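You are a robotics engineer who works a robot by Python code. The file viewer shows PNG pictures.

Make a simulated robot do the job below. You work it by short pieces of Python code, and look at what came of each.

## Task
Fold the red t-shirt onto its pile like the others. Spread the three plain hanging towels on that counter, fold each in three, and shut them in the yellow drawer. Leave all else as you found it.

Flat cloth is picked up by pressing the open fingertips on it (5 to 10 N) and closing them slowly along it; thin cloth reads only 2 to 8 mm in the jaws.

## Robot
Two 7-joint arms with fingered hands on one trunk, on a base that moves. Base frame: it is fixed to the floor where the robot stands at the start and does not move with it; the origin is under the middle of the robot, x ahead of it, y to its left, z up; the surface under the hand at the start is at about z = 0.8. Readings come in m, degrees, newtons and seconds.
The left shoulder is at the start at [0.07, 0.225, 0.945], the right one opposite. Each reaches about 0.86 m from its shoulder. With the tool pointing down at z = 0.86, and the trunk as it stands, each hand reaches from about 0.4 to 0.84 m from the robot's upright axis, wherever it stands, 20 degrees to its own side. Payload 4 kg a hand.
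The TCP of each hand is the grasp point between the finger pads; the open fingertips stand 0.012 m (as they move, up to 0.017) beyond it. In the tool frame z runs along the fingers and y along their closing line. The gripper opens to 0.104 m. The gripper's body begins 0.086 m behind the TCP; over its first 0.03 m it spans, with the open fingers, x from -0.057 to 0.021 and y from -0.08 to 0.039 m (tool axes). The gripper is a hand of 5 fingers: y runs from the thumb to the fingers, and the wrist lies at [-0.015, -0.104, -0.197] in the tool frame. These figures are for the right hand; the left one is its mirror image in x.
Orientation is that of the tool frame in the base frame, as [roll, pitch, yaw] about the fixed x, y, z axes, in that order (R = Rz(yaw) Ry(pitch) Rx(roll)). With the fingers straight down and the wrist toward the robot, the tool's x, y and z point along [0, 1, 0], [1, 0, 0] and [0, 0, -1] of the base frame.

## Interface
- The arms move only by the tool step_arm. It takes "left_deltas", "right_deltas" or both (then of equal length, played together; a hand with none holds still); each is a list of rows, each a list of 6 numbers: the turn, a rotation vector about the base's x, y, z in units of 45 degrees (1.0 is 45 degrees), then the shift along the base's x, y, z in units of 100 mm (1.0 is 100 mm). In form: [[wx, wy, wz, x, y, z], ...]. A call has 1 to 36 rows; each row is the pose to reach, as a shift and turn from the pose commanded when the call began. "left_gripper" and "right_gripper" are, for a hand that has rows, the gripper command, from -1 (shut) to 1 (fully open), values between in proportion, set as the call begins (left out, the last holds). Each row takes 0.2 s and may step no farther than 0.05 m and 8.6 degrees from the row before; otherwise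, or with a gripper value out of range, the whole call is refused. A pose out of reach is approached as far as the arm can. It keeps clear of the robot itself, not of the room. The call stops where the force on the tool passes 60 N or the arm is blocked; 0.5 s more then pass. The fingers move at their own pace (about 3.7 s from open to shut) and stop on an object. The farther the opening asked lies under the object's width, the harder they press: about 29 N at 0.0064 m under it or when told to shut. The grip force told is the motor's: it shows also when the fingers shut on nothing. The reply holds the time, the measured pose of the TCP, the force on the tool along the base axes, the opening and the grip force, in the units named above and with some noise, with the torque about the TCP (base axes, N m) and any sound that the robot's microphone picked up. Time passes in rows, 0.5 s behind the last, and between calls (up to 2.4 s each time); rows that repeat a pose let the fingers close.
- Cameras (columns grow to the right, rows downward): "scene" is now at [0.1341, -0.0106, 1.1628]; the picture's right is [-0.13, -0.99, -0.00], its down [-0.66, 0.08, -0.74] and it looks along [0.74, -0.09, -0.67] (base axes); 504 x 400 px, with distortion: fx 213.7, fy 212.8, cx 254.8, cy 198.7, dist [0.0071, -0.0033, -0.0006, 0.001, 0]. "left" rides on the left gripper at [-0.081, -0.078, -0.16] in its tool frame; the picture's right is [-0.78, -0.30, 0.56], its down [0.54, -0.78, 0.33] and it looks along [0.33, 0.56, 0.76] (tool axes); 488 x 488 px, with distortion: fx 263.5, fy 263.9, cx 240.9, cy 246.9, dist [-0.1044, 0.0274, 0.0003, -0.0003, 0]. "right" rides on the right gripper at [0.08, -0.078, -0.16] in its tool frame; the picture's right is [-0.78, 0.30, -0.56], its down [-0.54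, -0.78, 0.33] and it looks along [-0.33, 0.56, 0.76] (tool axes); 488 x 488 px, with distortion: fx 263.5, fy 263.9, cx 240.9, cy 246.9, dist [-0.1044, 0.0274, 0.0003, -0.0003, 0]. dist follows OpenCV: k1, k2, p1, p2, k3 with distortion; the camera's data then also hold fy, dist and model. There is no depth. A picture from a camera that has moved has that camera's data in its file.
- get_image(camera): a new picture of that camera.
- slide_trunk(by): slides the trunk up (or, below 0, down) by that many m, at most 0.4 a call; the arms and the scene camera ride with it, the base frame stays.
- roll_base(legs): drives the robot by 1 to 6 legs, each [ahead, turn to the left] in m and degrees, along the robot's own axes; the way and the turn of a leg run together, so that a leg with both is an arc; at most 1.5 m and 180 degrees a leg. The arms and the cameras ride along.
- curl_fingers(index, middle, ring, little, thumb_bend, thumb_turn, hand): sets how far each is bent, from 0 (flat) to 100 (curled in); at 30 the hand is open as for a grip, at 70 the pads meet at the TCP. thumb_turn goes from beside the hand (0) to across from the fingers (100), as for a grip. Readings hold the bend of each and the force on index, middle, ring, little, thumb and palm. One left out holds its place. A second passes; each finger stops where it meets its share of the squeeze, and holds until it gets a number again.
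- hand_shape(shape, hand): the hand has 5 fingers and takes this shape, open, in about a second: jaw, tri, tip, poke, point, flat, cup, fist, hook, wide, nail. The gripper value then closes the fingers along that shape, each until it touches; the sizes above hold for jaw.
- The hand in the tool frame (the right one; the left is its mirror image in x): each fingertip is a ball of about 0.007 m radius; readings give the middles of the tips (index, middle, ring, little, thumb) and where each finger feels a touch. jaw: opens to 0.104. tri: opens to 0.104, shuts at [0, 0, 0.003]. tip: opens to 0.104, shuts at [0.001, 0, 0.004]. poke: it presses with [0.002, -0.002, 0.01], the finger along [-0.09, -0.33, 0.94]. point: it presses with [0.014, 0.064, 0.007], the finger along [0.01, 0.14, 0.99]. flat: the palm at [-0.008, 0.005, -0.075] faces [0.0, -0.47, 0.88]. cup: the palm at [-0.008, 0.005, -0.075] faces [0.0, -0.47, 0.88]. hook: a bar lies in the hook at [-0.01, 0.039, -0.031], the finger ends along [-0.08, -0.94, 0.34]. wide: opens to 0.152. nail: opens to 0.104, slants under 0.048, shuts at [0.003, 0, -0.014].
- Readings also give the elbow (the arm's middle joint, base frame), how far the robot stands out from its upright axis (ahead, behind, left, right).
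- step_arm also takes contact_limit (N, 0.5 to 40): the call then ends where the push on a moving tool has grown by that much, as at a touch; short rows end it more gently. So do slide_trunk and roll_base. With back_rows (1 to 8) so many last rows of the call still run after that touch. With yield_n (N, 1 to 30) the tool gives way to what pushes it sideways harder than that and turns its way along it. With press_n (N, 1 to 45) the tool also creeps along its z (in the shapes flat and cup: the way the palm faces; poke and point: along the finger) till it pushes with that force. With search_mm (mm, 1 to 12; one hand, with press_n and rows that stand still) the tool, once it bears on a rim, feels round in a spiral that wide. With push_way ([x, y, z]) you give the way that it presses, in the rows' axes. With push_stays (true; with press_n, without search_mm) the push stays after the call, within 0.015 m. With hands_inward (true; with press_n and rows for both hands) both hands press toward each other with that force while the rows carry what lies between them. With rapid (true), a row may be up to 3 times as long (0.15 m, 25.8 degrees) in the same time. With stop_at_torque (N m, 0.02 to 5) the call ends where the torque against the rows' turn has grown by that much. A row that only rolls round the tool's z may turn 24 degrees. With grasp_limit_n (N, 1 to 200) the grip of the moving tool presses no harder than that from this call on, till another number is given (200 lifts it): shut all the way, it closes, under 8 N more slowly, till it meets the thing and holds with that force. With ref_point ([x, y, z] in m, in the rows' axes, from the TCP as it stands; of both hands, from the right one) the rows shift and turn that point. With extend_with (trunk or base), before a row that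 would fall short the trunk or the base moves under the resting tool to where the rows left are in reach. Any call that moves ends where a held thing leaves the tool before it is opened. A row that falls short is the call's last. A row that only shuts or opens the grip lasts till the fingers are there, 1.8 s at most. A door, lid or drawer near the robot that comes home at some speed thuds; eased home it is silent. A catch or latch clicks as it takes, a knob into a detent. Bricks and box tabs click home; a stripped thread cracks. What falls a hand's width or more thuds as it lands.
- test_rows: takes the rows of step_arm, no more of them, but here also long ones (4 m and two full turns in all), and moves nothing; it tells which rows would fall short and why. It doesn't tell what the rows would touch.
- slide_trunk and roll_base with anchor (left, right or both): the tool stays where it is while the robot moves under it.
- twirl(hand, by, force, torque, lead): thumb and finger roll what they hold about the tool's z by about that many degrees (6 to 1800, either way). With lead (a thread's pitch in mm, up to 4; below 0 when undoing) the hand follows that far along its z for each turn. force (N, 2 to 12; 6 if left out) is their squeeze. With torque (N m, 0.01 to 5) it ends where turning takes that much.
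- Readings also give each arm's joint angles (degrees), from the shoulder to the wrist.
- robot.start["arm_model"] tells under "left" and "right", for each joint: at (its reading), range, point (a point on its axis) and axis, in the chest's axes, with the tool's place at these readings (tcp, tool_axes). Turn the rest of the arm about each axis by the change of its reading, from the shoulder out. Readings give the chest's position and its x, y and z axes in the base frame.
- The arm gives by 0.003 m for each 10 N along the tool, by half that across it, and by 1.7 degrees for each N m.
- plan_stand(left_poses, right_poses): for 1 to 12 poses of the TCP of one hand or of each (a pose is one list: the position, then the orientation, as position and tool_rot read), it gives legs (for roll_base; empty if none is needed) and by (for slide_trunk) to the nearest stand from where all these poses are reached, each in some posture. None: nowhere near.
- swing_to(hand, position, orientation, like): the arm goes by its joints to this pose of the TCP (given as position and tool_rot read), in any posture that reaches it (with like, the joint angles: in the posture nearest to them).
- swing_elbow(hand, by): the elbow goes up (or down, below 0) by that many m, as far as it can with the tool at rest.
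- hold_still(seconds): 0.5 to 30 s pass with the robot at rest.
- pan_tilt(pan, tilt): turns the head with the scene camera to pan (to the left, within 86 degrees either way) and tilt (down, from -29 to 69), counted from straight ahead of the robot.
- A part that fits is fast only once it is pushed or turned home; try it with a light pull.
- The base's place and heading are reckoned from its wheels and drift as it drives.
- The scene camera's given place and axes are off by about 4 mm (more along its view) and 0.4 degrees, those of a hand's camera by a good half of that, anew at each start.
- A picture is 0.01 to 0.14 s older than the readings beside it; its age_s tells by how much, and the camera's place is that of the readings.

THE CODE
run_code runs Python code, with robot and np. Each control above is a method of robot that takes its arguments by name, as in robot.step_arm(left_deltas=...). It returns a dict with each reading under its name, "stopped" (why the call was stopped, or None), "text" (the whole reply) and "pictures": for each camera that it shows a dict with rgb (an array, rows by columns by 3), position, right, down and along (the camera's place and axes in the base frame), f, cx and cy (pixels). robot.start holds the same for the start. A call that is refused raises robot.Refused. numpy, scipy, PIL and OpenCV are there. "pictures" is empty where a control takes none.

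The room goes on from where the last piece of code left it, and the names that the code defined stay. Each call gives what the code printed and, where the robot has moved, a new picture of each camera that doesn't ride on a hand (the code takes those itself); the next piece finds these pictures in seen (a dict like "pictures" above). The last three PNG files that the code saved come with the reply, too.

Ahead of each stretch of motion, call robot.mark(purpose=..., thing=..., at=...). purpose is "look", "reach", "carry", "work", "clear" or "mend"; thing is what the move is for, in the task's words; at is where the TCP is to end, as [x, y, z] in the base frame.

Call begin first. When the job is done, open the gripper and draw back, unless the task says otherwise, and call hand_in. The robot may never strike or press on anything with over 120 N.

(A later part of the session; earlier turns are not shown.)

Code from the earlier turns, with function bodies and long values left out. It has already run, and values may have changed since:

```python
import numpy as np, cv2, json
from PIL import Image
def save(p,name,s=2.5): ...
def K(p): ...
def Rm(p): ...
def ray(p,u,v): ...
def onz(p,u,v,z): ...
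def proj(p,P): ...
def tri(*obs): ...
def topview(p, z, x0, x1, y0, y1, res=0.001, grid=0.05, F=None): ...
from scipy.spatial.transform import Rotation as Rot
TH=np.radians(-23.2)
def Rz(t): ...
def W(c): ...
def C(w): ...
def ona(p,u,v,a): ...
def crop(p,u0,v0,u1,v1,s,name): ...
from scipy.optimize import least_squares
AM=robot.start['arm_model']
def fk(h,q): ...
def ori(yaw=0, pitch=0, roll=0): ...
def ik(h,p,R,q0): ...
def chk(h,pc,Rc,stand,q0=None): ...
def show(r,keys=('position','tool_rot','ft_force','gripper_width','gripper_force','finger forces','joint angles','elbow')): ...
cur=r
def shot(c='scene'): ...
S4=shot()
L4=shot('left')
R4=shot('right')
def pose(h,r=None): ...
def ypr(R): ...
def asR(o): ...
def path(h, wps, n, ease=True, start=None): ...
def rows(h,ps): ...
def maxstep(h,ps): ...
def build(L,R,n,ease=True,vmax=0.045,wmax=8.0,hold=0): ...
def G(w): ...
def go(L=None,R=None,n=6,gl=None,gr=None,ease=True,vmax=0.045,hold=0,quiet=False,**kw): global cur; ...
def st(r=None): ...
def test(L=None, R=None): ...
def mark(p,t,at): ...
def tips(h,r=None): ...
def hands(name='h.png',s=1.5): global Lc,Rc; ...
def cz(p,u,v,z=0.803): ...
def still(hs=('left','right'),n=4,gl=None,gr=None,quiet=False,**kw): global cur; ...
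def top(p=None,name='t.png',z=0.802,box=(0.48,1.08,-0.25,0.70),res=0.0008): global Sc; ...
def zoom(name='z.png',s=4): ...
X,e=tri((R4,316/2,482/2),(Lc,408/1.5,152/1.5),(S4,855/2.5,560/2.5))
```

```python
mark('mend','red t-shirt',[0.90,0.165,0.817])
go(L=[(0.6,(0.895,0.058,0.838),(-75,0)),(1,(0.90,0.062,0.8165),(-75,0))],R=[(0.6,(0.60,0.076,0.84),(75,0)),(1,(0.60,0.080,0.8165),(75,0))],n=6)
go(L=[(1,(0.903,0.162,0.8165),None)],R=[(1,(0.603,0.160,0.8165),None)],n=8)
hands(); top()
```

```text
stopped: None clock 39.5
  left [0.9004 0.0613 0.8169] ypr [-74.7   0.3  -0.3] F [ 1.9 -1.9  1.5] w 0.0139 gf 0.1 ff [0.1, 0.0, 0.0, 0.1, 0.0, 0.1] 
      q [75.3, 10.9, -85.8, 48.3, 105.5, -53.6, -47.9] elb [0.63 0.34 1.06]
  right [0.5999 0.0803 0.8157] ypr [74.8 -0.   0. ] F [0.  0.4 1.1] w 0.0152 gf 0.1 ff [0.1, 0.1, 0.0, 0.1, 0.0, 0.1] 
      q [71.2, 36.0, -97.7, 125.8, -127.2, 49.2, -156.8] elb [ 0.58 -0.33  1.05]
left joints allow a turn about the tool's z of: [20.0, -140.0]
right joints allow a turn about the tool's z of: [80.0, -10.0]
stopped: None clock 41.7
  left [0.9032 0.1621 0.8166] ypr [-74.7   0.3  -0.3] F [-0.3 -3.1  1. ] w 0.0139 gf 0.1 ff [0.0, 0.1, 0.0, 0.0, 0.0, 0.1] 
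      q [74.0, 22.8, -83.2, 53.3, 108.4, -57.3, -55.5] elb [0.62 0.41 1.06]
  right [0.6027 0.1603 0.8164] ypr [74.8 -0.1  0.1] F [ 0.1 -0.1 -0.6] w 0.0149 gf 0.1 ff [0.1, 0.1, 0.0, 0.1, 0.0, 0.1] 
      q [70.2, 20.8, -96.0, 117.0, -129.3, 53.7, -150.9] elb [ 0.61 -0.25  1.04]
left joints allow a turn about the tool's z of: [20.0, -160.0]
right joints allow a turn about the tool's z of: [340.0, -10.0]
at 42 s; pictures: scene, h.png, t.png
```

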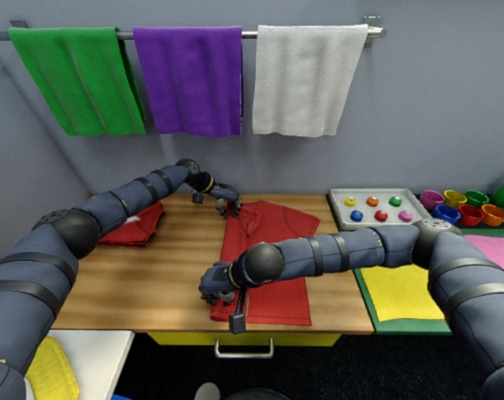

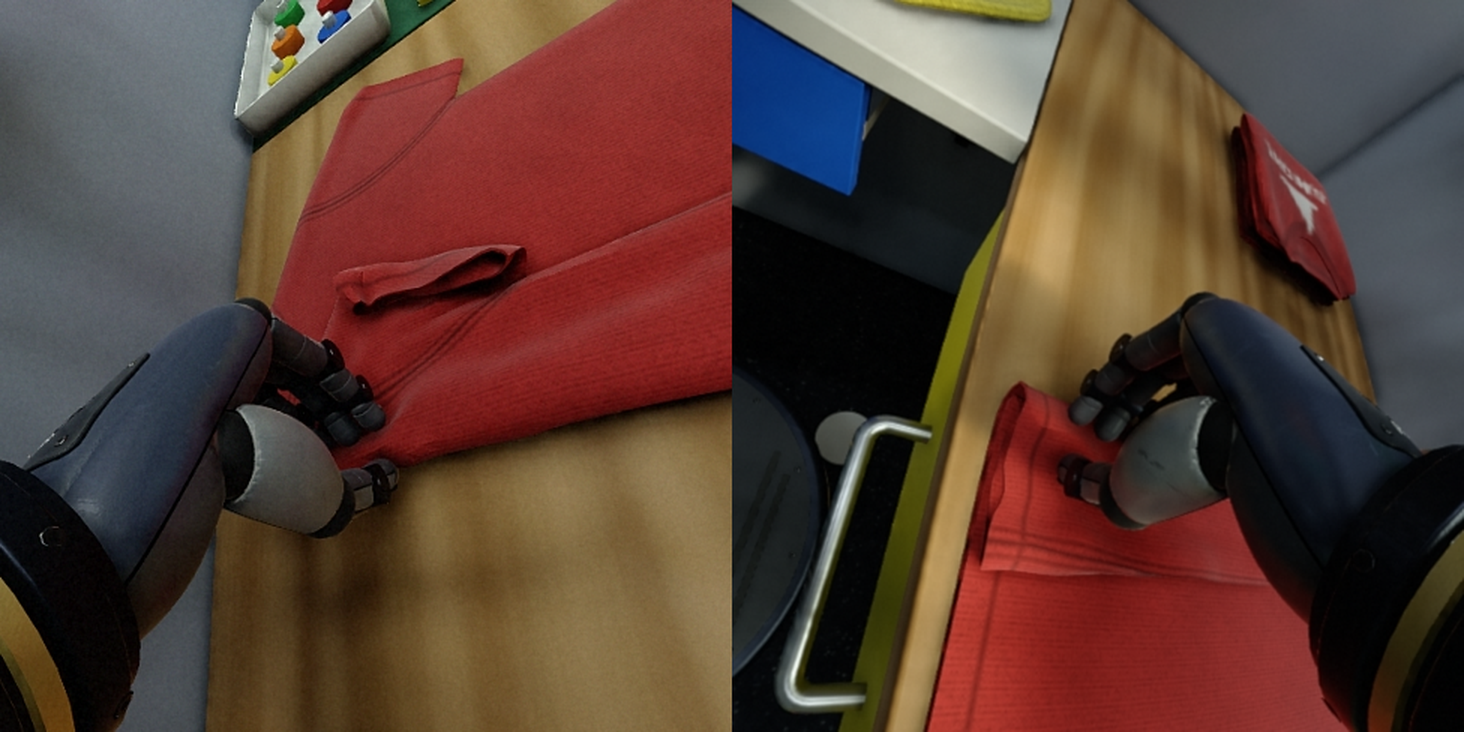

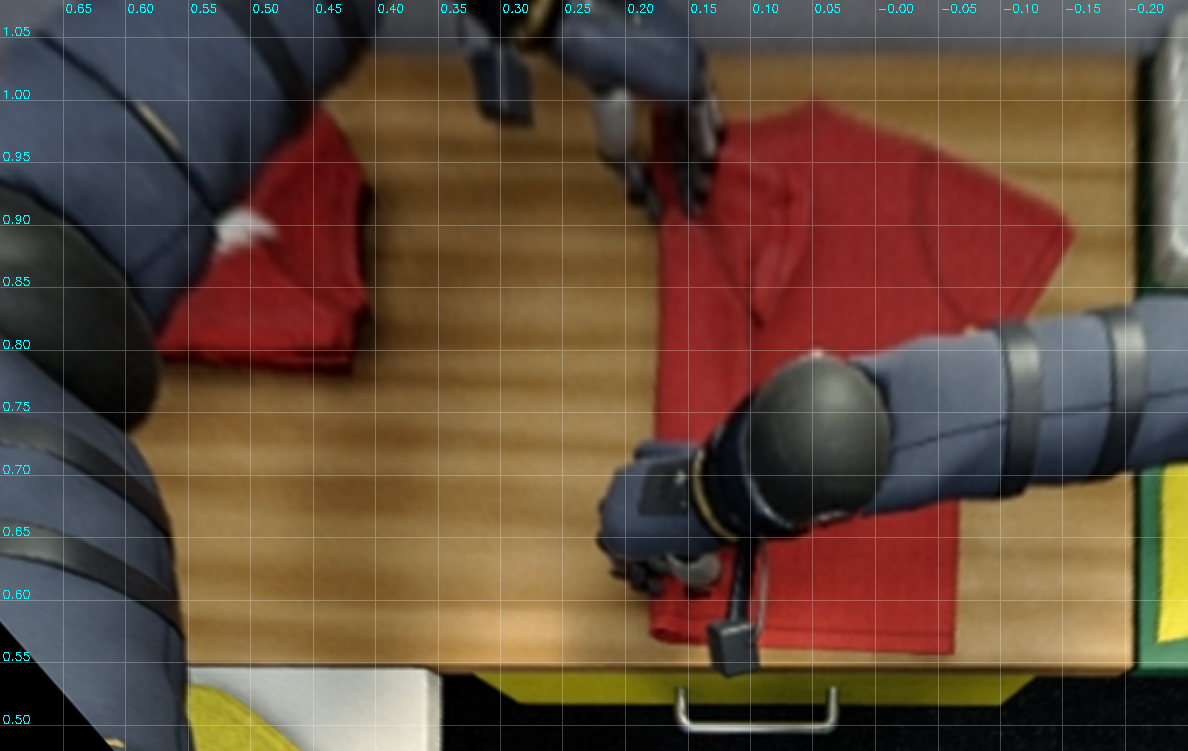

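```python
crop(Lc,200,140,370,260,7,'c1.png'); top(Lc,'t2.png',box=(0.75,1.02,-0.2,0.22),res=0.00035,z=0.808)
```

```text
at 42 s; pictures: c1.png, t2.png
```

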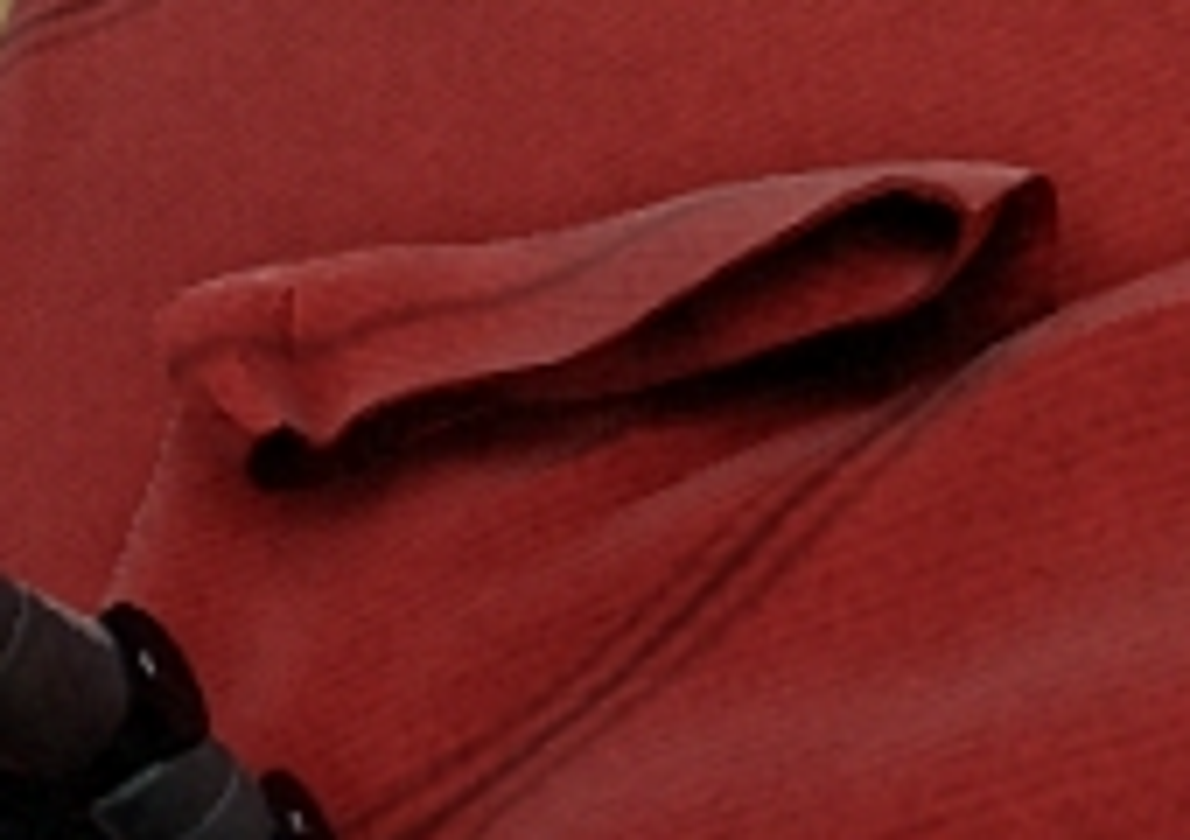

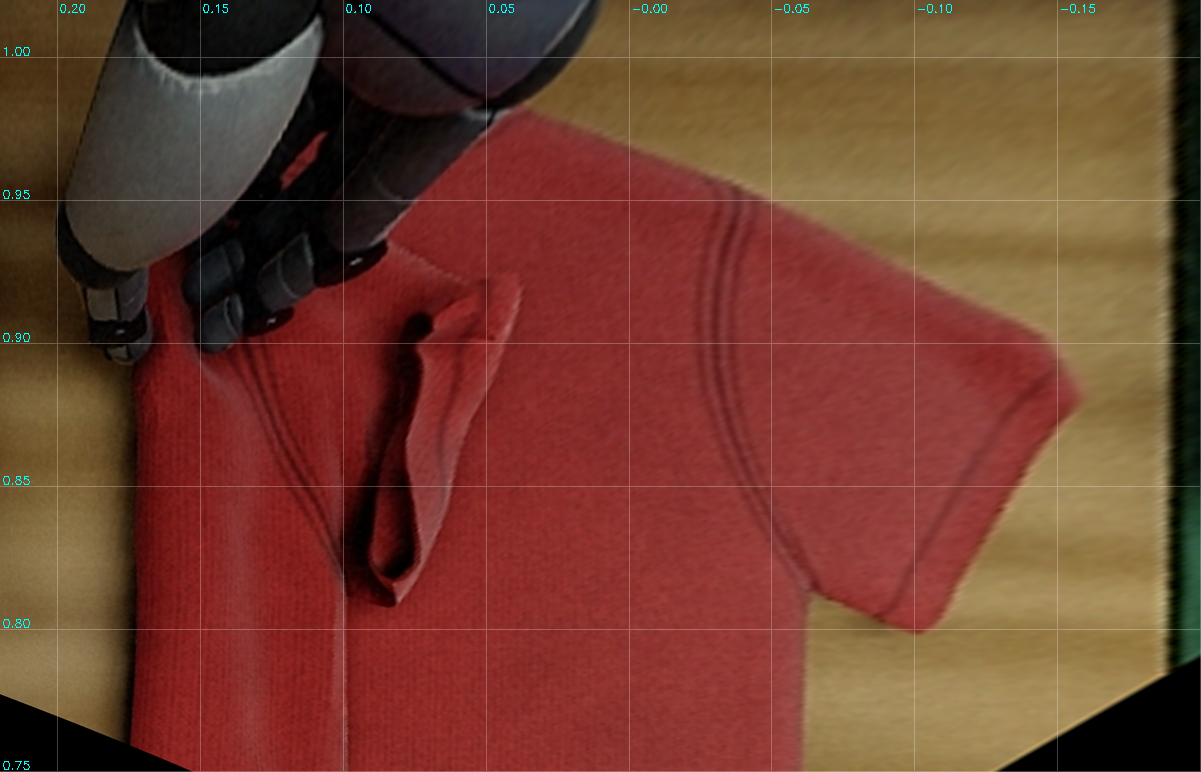

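```python
mark('mend','red t-shirt',[0.88,0.075,0.818])
go(L=[(0.3,(0.90,0.16,0.835),(-75,3)),(0.7,(0.874,0.122,0.835),(-75,10)),(1,(0.872,0.118,0.819),(-75,12))],n=6,quiet=True)
hd=np.array([np.cos(np.radians(-75)),np.sin(np.radians(-75)),0]); th=np.array([0.872,0.118,0])-hd*0.0142
wp=[]
for t in (0.25,0.5,0.75,1):
    w=0.014+0.086*t; sep=w+0.015; dz=0.006-0.002*t
    p=th+hd*sep/2; p[2]=0.8155+dz/2+0.0003
    wp.append((t,p,(-75,np.degrees(np.arcsin(dz/sep)))))
go(L=wp,n=15,ease=False,gl=0.10)
hands()
```

```text
stopped: None clock 46.9
  left [0.8833 0.076  0.8175] ypr [-74.9   2.    0.4] F [ 0.6 -1.6  1.4] w 0.0974 gf 0.1 ff [0.0, 0.0, 0.0, 0.0, 0.1, 0.0] 
      q [74.0, 17.4, -85.2, 58.8, 103.0, -50.9, -44.5] elb [0.62 0.38 1.06]
  right [0.6028 0.1601 0.8165] ypr [74.8 -0.1  0.1] F [-0.2 -0.1 -0.8] w 0.0155 gf 0.1 ff [0.0, 0.1, 0.1, 0.0, 0.0, 0.0] 
      q [70.3, 20.9, -96.0, 117.0, -129.3, 53.7, -150.9] elb [ 0.61 -0.25  1.04]
left joints allow a turn about the tool's z of: [30.0, -150.0]
at 47 s; pictures: scene, h.png
```

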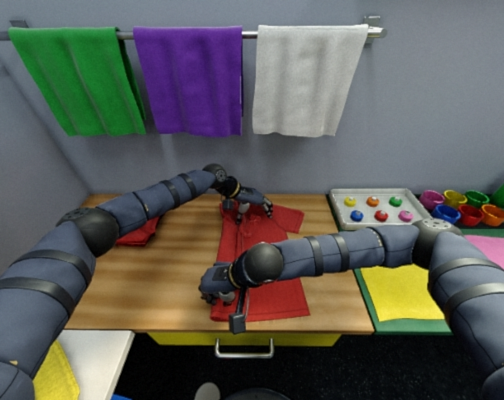

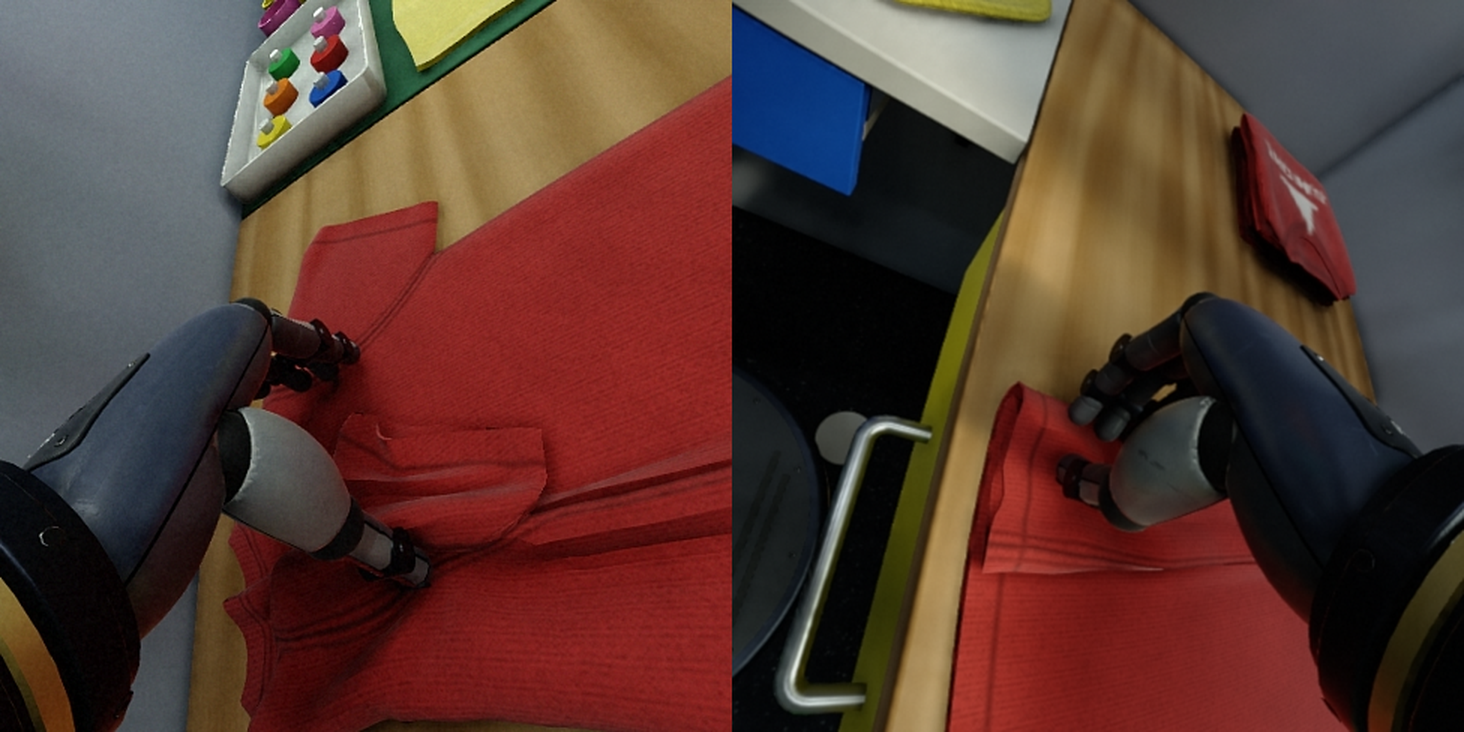

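```python
mark('reach','red t-shirt',[0.75,-0.15,0.93])
go(L=[(0.3,(0.88,0.078,0.85),None),(1,(0.72,0.20,0.95),(-50,0))],R=[(0.3,(0.605,0.15,0.85),None),(1,(0.74,-0.12,0.95),(55,0))],n=12,gl=0.022,gr=0.022)
hands(); top(); 
```

```text
stopped: None clock 51.1
  left [0.7343 0.1892 0.9439] ypr [-51.7   0.4   0. ] F [-0.1 -0.3  0.6] w 0.0231 gf 0.1 ff [0.0, 0.0, 0.0, 0.1, 0.0, 0.0] 
      q [92.0, 53.9, -93.5, 118.0, 80.7, -51.4, 15.6] elb [0.53 0.55 1.15]
  right [ 0.7125 -0.0674  0.9362] ypr [56.8 -0.2 -0.2] F [ 0.2 -0.  -0.4] w 0.0231 gf 0.1 ff [0.1, 0.0, 0.0, 0.0, 0.0, 0.0] 
      q [106.7, 57.0, -112.3, 121.0, -91.4, 41.8, -172.3] elb [ 0.51 -0.42  1.2 ]
right hand out of reach, approached as far as the arm can: row 14 (row 14: joint 7 at its end (1 is at the shoulder); short by 0.033 m and 1.0 degrees)
left joints allow a turn about the tool's z of: [180.0, -150.0]
right joints allow a turn about the tool's z of: [350.0, 0.0]
at 51 s; pictures: scene, h.png, t.png
```

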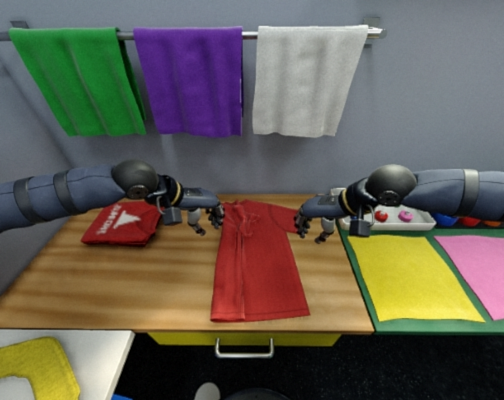

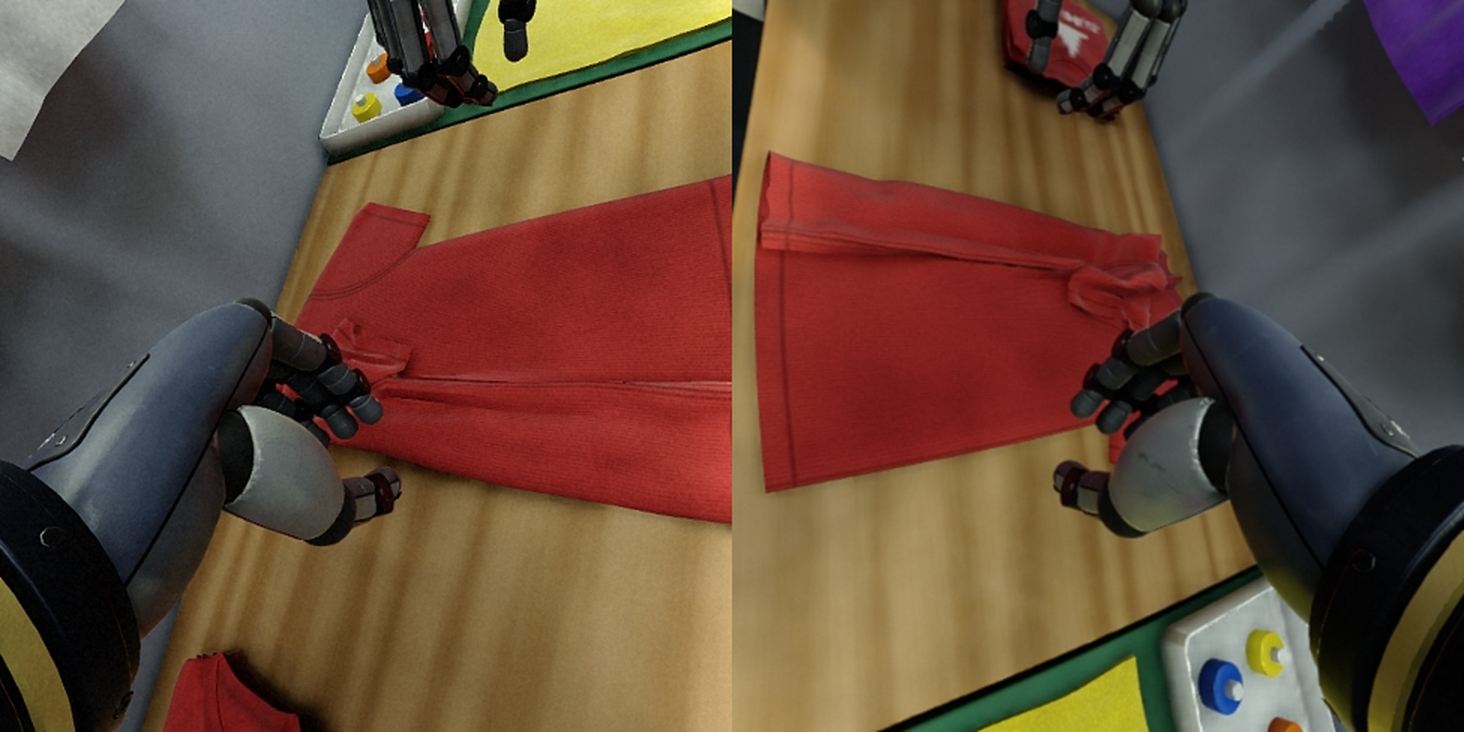

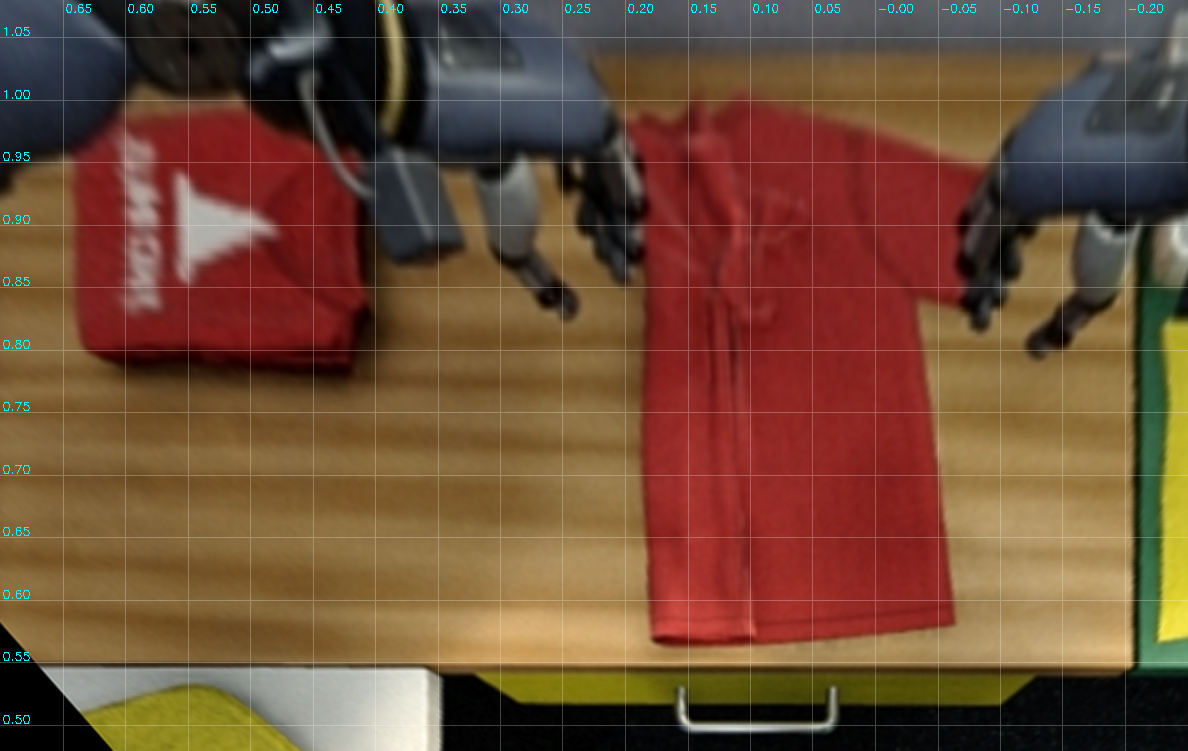

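```python
a=topview(Lc,0.805,0.53,1.03,-0.17,0.24,F=W,res=0.0006); b=topview(Rc,0.805,0.53,1.03,-0.17,0.24,F=W,res=0.0006)
Image.fromarray(np.hstack([a,b])).save('t2.png'); crop(Rc,180,130,320,250,8,'c1.png'); crop(Sc,200,190,320,270,9,'c2.png')
```

```text
at 51 s; pictures: t2.png, c1.png, c2.png
```

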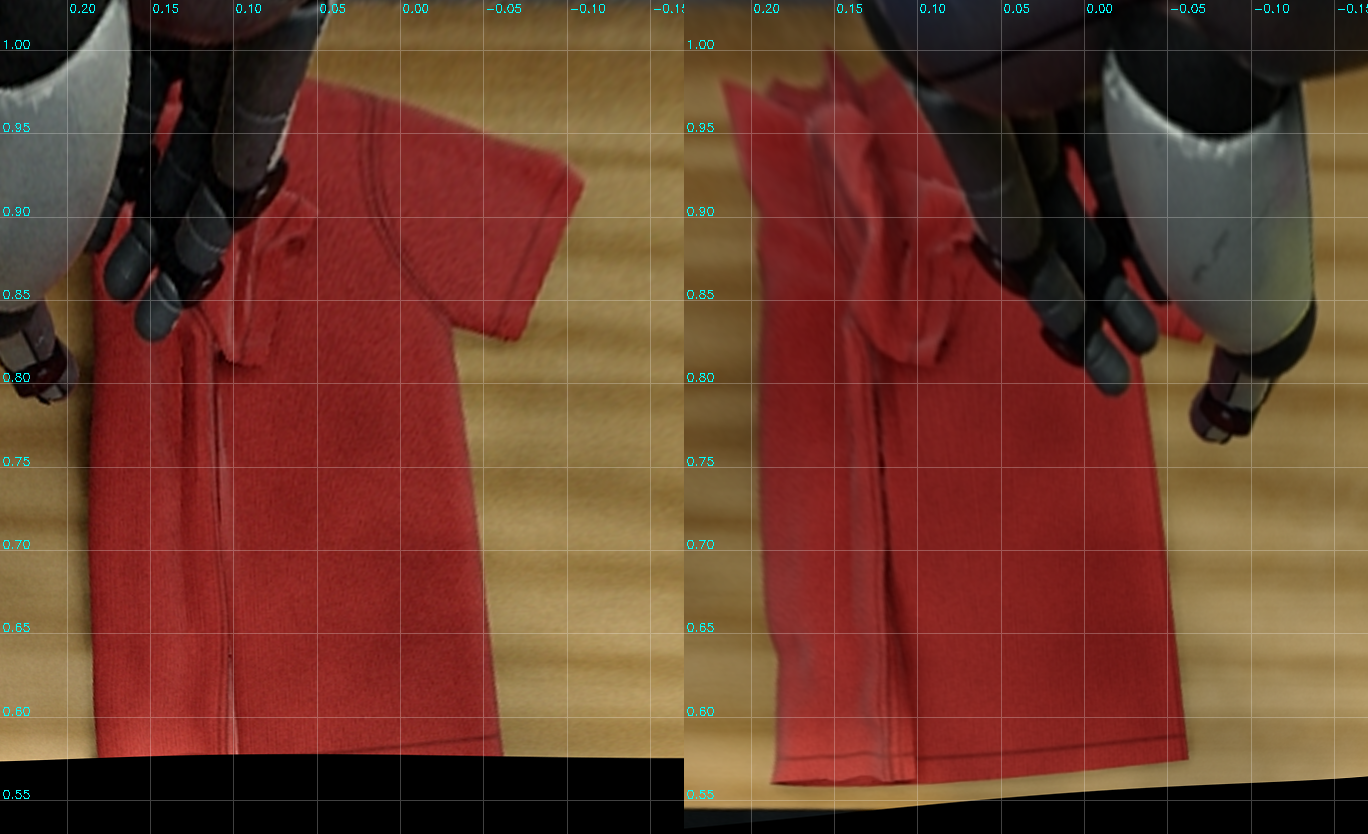

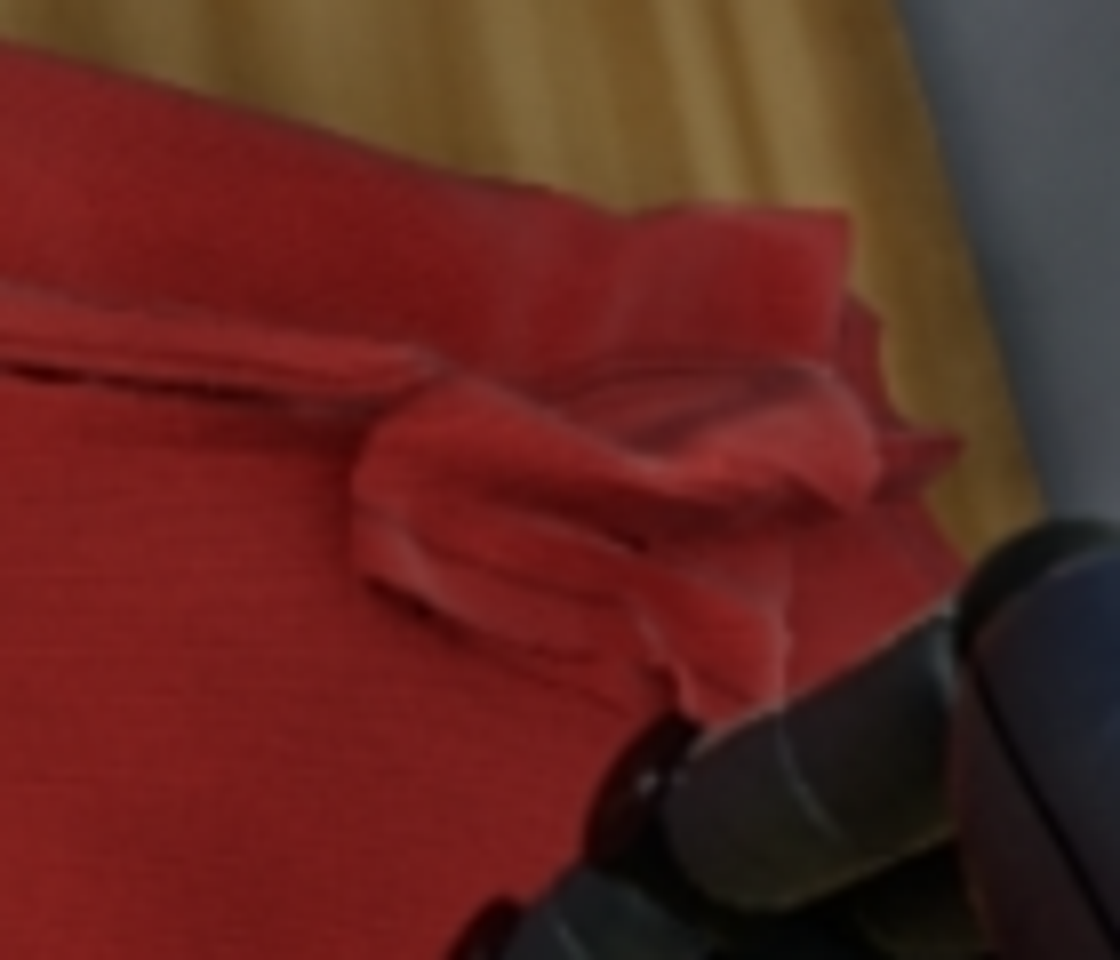

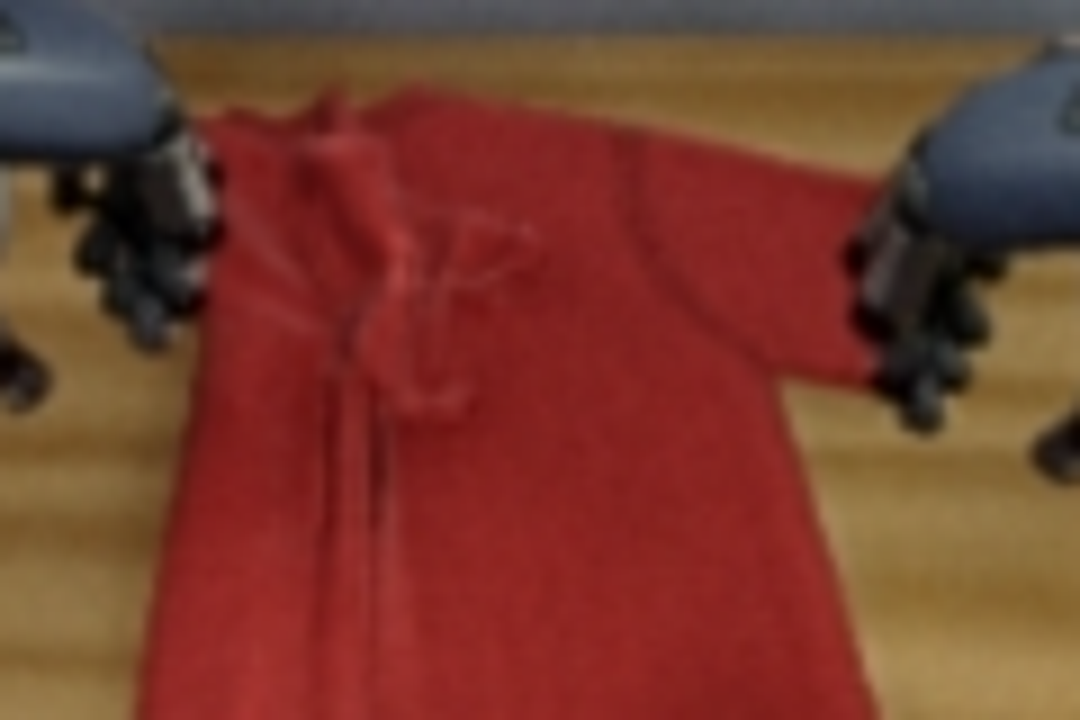

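```python
q=[73.4,41.4,-81.3,66.7,109.9,-58.5,-55.6]
print(fk('left',q)[0],fk('right',q)[0]); print(ypr(fk('left',q)[1]),ypr(fk('right',q)[1]))
def stand(r=None):
    r=r or cur; c=C(r['chest position']); ax=np.array(r['chest axes'][0])@Rz(TH); return (c[0],c[1],np.degrees(np.arctan2(ax[1],ax[0])),c[2])
print(stand())
qa=np.array(cur['right_joint angles']); qb=qa+[0,0,0,0,180,-2*qa[5],180]
for pc,o in [((0.875,0.08,0.817),(70,)),((0.89,-0.13,0.813),(80,)),((0.89,0.11,0.83),(90,-20)),((0.96,0.02,0.815),(30,)),((0.6,0.02,0.83),(30,30)),((0.6,-0.0,0.815),(45,0))]:
    print(o,chk('right',pc,ori(*o),stand(),qa)); print('    flipped',chk('right',pc,ori(*o),stand(),qb))
qe,e,m=ik('right',Rz(np.radians(stand()[2])).T@(np.array([0.80,0.0,0.93])-[stand()[0],stand()[1],stand()[3]]),ori(65),qb); print(qe.round(0),e,m)
for t in np.linspace(0,1,11):
    P,Q,pts=fk('right',qa+(qe-qa)*t); print(round(t,1),(P+[stand()[0],stand()[1],stand()[3]]).round(3),Q[:,2].round(2))
```

```text
[ 0.6289  0.2118 -0.3097] [ 0.6289 -0.2116 -0.3095]
[-70.1419   0.4089  -0.0384] [70.1389  0.4019  0.049 ]
(np.float64(0.24695942104791765), np.float64(0.0698348362615488), np.float64(0.17068496834527627), np.float64(1.1463))
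(70,) r [0.88 0.08 0.82] err 45.7 marg 0 q [  98.   14. -129.   80.  -90.   15. -172.] elbow [ 0.64 -0.22  1.18]
    flipped r [0.88 0.08 0.82] err 0.0 marg 38 q [ 66.  15. -69.  63.  82. -58. -32.] elbow [ 0.62 -0.22  1.02]
(80,) r [ 0.89 -0.13  0.81] err 40.0 marg 0 q [  95.   26. -147.   52. -164.  -52. -110.] elbow [ 0.62 -0.29  1.15]
    flipped r [ 0.89 -0.13  0.81] err 0.0 marg 47 q [ 69.  33. -73.  53. 107. -68. -70.] elbow [ 0.59 -0.32  1.05]
(90, -20) r [0.89 0.11 0.83] err 99.3 marg 0 q [ 107.   -3. -142.   79.  -90.   19. -172.] elbow [ 0.64 -0.13  1.23]
    flipped r [0.89 0.11 0.83] err 0.2 marg 9 q [ 79. -14. -80.  16.  90. -75. -63.] elbow [ 0.63 -0.06  1.09]
(30,) r [0.96 0.02 0.82] err 0.0 marg 9 q [  82.   15. -103.   55.  -98.   38. -163.] elbow [ 0.64 -0.22  1.1 ]
    flipped r [0.96 0.02 0.82] err 0.0 marg 39 q [ 72.  16. -81.  55.  66. -47.  12.] elbow [ 0.63 -0.22  1.05]
(30, 30) r [0.6  0.02 0.83] err 31.9 marg 0 q [ -19.   29.  -24.  142. -164.   44. -172.] elbow [ 0.24 -0.31  0.86]
    flipped r [0.6  0.02 0.83] err 0.0 marg 1 q [ 20.  50. -77. 143. -29. -60.  68.] elbow [ 0.4  -0.39  0.93]
(45, 0) r [ 0.6  -0.    0.82] err 0.0 marg 6 q [  60.   50.  -91.  138. -149.   63. -129.] elbow [ 0.51 -0.39  1.03]
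    flipped r [ 0.6  -0.    0.82] err 0.0 marg 6 q [ 51.  50. -82. 138.  31. -66.  46.] elbow [ 0.5  -0.39  1.  ]
[ 77.  39. -75.  97.  87. -61. -10.] 0.011028105320511954 47.40777109559832
0.0 [ 0.712 -0.069  0.937] [ 0.   -0.01 -1.  ]
0.1 [0.698 0.004 0.979] [-0.27  0.42 -0.87]
0.2 [0.709 0.055 1.044] [-0.38  0.78 -0.49]
0.3 [0.748 0.077 1.11 ] [-0.26  0.97 -0.01]
0.4 [0.806 0.069 1.156] [0.06 0.92 0.4 ]
0.5 [0.869 0.04  1.166] [0.48 0.67 0.57]
0.6 [0.918 0.004 1.136] [0.84 0.33 0.43]
0.7 [ 0.937 -0.025  1.078] [1.   0.03 0.04]
0.8 [ 0.921 -0.035  1.01 ] [ 0.88 -0.13 -0.46]
0.9 [ 0.871 -0.025  0.954] [ 0.51 -0.12 -0.85]
1.0 [ 0.8   -0.002  0.93 ] [-0.  0. -1.]
at 51 s; pictures: none, as the robot has not moved
```

```python
def fkC(h,q):
    a,b,hd,z=stand(); Q0=Rz(np.radians(hd)); P,Q,pts=fk(h,q); o=np.array([a,b,z]); return Q0@P+o,Q0@Q,pts@Q0.T+o
def ikC(h,p,o,q0):
    a,b,hd,z=stand(); Q0=Rz(np.radians(hd)); return ik(h,Q0.T@(np.array(p)-[a,b,z]),Q0.T@asR(o),np.array(q0,float))
for p1,o1 in [((0.70,-0.04,0.95),(60,30)),((0.70,-0.04,0.95),(55,35))]:
    q1,e,m=ikC('right',p1,o1,qa); print(q1.round(0),e,m)
for p2,o2 in [((0.76,-0.03,0.93),(60,25)),((0.76,-0.03,0.93),(50,35)),((0.74,-0.03,0.93),(60,35))]:
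    q2,e,m=ikC('right',p2,o2,qb); print(o2,q2.round(0),e,m)
    for t in np.linspace(0,1,6):
        P,Q,pts=fkC('right',qa+(q2-qa)*t); print('  ',round(t,1),P.round(3),Q[:,2].round(2))
```

```text
[ 112.   66. -132.  128. -134.    1. -143.] 0.03253184171724514 15.13826632640496
[  75.   73.  -94.  131. -138.    9. -146.] 0.01076494581053415 12.869102088348967
(60, 25) [ 56.  58. -63. 115.  85. -33. -14.] 0.015703546703138744 28.85999187343708
   0.0 [ 0.713 -0.067  0.937] [ 0.   -0.01 -1.  ]
   0.2 [0.672 0.041 1.021] [-0.46  0.74 -0.49]
   0.4 [0.735 0.056 1.118] [-0.07  0.92  0.39]
   0.6 [0.829 0.001 1.107] [0.74 0.49 0.46]
   0.8 [ 0.844 -0.041  1.004] [ 0.92  0.16 -0.36]
   1.0 [ 0.76 -0.03  0.93] [ 0.21  0.37 -0.91]
(50, 35) [ 50.  62. -66. 122.  50. -18.  19.] 0.002815967510921511 22.468520041251722
   0.0 [ 0.713 -0.067  0.937] [ 0.   -0.01 -1.  ]
   0.2 [0.662 0.031 0.996] [-0.48  0.7  -0.52]
   0.4 [0.7   0.058 1.076] [-0.13  0.94  0.31]
   0.6 [0.774 0.022 1.078] [0.67 0.61 0.43]
   0.8 [ 0.801 -0.019  1.003] [ 0.91  0.3  -0.28]
   1.0 [ 0.76 -0.03  0.93] [ 0.37  0.44 -0.82]
(60, 35) [  86.   65. -107.  119.  -22.    3.   98.] 0.008597392321986759 24.930622858109615
   0.0 [ 0.713 -0.067  0.937] [ 0.   -0.01 -1.  ]
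   0.2 [ 0.685 -0.007  0.962] [-0.4   0.65 -0.65]
   0.4 [0.714 0.015 0.995] [-0.03  1.   -0.03]
   0.6 [ 0.754 -0.004  0.987] [0.64 0.77 0.04]
   0.8 [ 0.758 -0.027  0.95 ] [ 0.77  0.42 -0.48]
   1.0 [ 0.74 -0.03  0.93] [ 0.29  0.5  -0.82]
at 51 s; pictures: none, as the robot has not moved
```

```python
mark('reach','red t-shirt',[0.76,-0.03,0.93])
go(R=[(1,(0.70,-0.05,0.94),(53,38))],n=5)
qa=np.array(cur['right_joint angles'])
q2,e,m=ikC('right',(0.76,-0.03,0.93),(58,24),qb)
PP=np.array([fkC('right',qa+(q2-qa)*t)[0] for t in np.linspace(0,1,9)]); print(q2.round(0)); print(PP.round(3))
def swing(h,p,o,like=None):
    global cur
    kw=dict(like=[float(x) for x in like]) if like is not None else {}
    cur=robot.swing_to(hand=h,position=[float(x) for x in W(p)],orientation=[float(x) for x in Rot.from_matrix(Rz(TH)@asR(o)).as_euler('xyz',degrees=True)],**kw); st()
if PP[:,0].max()<0.85 and PP[:,2].min()>0.87 and PP[:,1].max()<0.07: swing('right',(0.76,-0.03,0.93),(58,24),q2)
```

```text
stopped: None clock 52.6
  left [0.7345 0.1885 0.9437] ypr [-51.7   0.3  -0.1] F [ 0.  -0.3  1.1] w 0.0231 gf 0.0 ff [0.0, 0.0, 0.0, 0.0, 0.0, 0.0] 
      q [92.0, 53.8, -93.5, 117.8, 80.9, -51.4, 15.5] elb [0.53 0.55 1.15]
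  right [ 0.6997 -0.0505  0.94  ] ypr [53.  37.8 -0.2] F [ 1.6 -0.2 -0.8] w 0.0231 gf 0.0 ff [0.0, 0.0, 0.0, 0.0, 0.1, 0.0] 
      q [58.7, 74.8, -80.8, 131.1, -153.4, 6.7, -135.8] elb [ 0.41 -0.47  1.09]
right joints allow a turn about the tool's z of: [50.0, 0.0]
[ 53.  57. -59. 116.  79. -36.  -8.]
[[ 0.7   -0.051  0.94 ]
 [ 0.689 -0.018  0.984]
 [ 0.708 -0.009  1.044]
 [ 0.754 -0.03   1.089]
 [ 0.809 -0.067  1.094]
 [ 0.848 -0.098  1.056]
 [ 0.854 -0.104  0.994]
 [ 0.82  -0.078  0.942]
 [ 0.76  -0.03   0.93 ]]
at 53 s; pictures: scene
```

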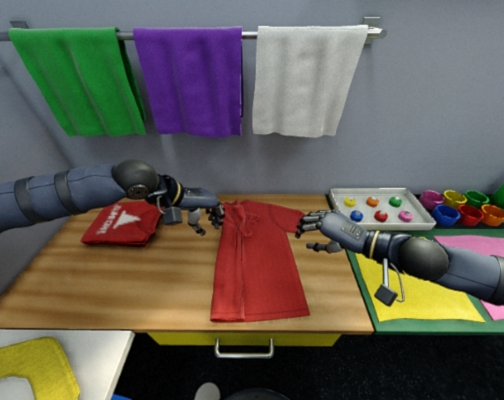

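```python
qf=qa+[0,0,0,0,180,-2*qa[5],180]
q2,e,m=ikC('right',(0.73,-0.03,0.93),(53,30),qf)
def ik_near(h,p,o,q0):
    a,b,hd,z=stand(); Q0=Rz(np.radians(hd)); pp=Q0.T@(np.array(p)-[a,b,z]); RR=Q0.T@asR(o); rg=np.array(AM[h]['range'])
    def f(q):
        P,Q,_=fk(h,q); return np.r_[(P-pp)*1000,Rot.from_matrix(Q@RR.T).as_rotvec()*200,0.01*(q-q0)]
    s=least_squares(f,np.clip(q0,rg[:,0]+1,rg[:,1]-1),bounds=(rg[:,0],rg[:,1])); return s.x
q2=ik_near('right',(0.73,-0.03,0.93),(53,30),qf)
PP=np.array([fkC('right',qa+(q2-qa)*t)[0] for t in np.linspace(0,1,9)]); print(q2.round(0)); print(PP.round(3))
if PP[:,0].max()<0.85 and PP[:,2].min()>0.87 and PP[:,1].max()<0.07: swing('right',(0.73,-0.03,0.93),(53,30),q2)
```

```text
[ 76.  66. -94. 126.  44. -15.  33.]
[[ 0.7   -0.051  0.94 ]
 [ 0.679 -0.022  0.967]
 [ 0.683 -0.009  1.008]
 [ 0.71  -0.013  1.039]
 [ 0.746 -0.03   1.046]
 [ 0.775 -0.048  1.023]
 [ 0.781 -0.056  0.984]
 [ 0.763 -0.049  0.948]
 [ 0.73  -0.03   0.93 ]]
stopped: None clock 57.6
  left [0.7347 0.1886 0.9437] ypr [-51.7   0.3  -0.1] F [0.1 0.  1.8] w 0.0231 gf 0.1 ff [0.0, 0.0, 0.1, 0.0, 0.1, 0.1] 
      q [92.1, 53.8, -93.5, 117.8, 81.0, -51.5, 15.5] elb [0.53 0.55 1.15]
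  right [ 0.7303 -0.0306  0.9301] ypr [52.8 30.  -0.1] F [ 1.3  0.5 -0.7] w 0.0231 gf 0.1 ff [0.1, 0.0, 0.0, 0.0, 0.0, 0.0] 
      q [73.5, 66.2, -90.9, 126.0, 46.2, -16.2, 31.1] elb [ 0.46 -0.45  1.1 ]
at 58 s; pictures: scene
```

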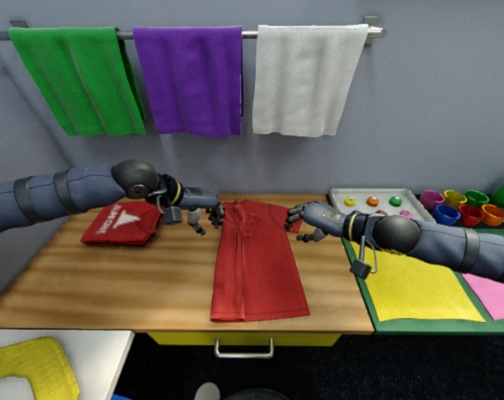

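```python
mark('mend','red t-shirt',[0.865,0.03,0.817])
go(L=[(0.75,(0.908,0.20,0.84),(-70,0)),(1,(0.912,0.20,0.8155),(-70,0))],R=[(0.75,(0.868,0.068,0.84),(70,0)),(1,(0.872,0.070,0.8162),(70,0))],n=11,quiet=True)
hands('h0.png')
go(R=[(1,(0.864,0.032,0.8162),None)],n=6)
hands(); top()
```

```text
stopped: None clock 61.9
  left [0.9117 0.2004 0.816 ] ypr [-69.8  -0.1  -0.3] F [-0.3 -1.1  4.5] w 0.0234 gf 0.1 ff [0.0, 0.0, 0.0, 0.0, 0.0, 0.0] 
      q [74.9, 26.5, -85.0, 53.5, 109.9, -55.6, -54.2] elb [0.61 0.42 1.07]
  right [0.8639 0.0324 0.8166] ypr [70.1  0.1  0.2] F [ 0.3  1.4 -0.2] w 0.0231 gf 0.1 ff [0.0, 0.0, 0.1, 0.1, 0.0, 0.1] 
      q [82.9, 24.4, -102.5, 69.7, 111.3, -40.8, -36.3] elb [ 0.62 -0.27  1.1 ]
right joints allow a turn about the tool's z of: [10.0, -50.0]
at 62 s; pictures: scene, h0.png, h.png, t.png
```

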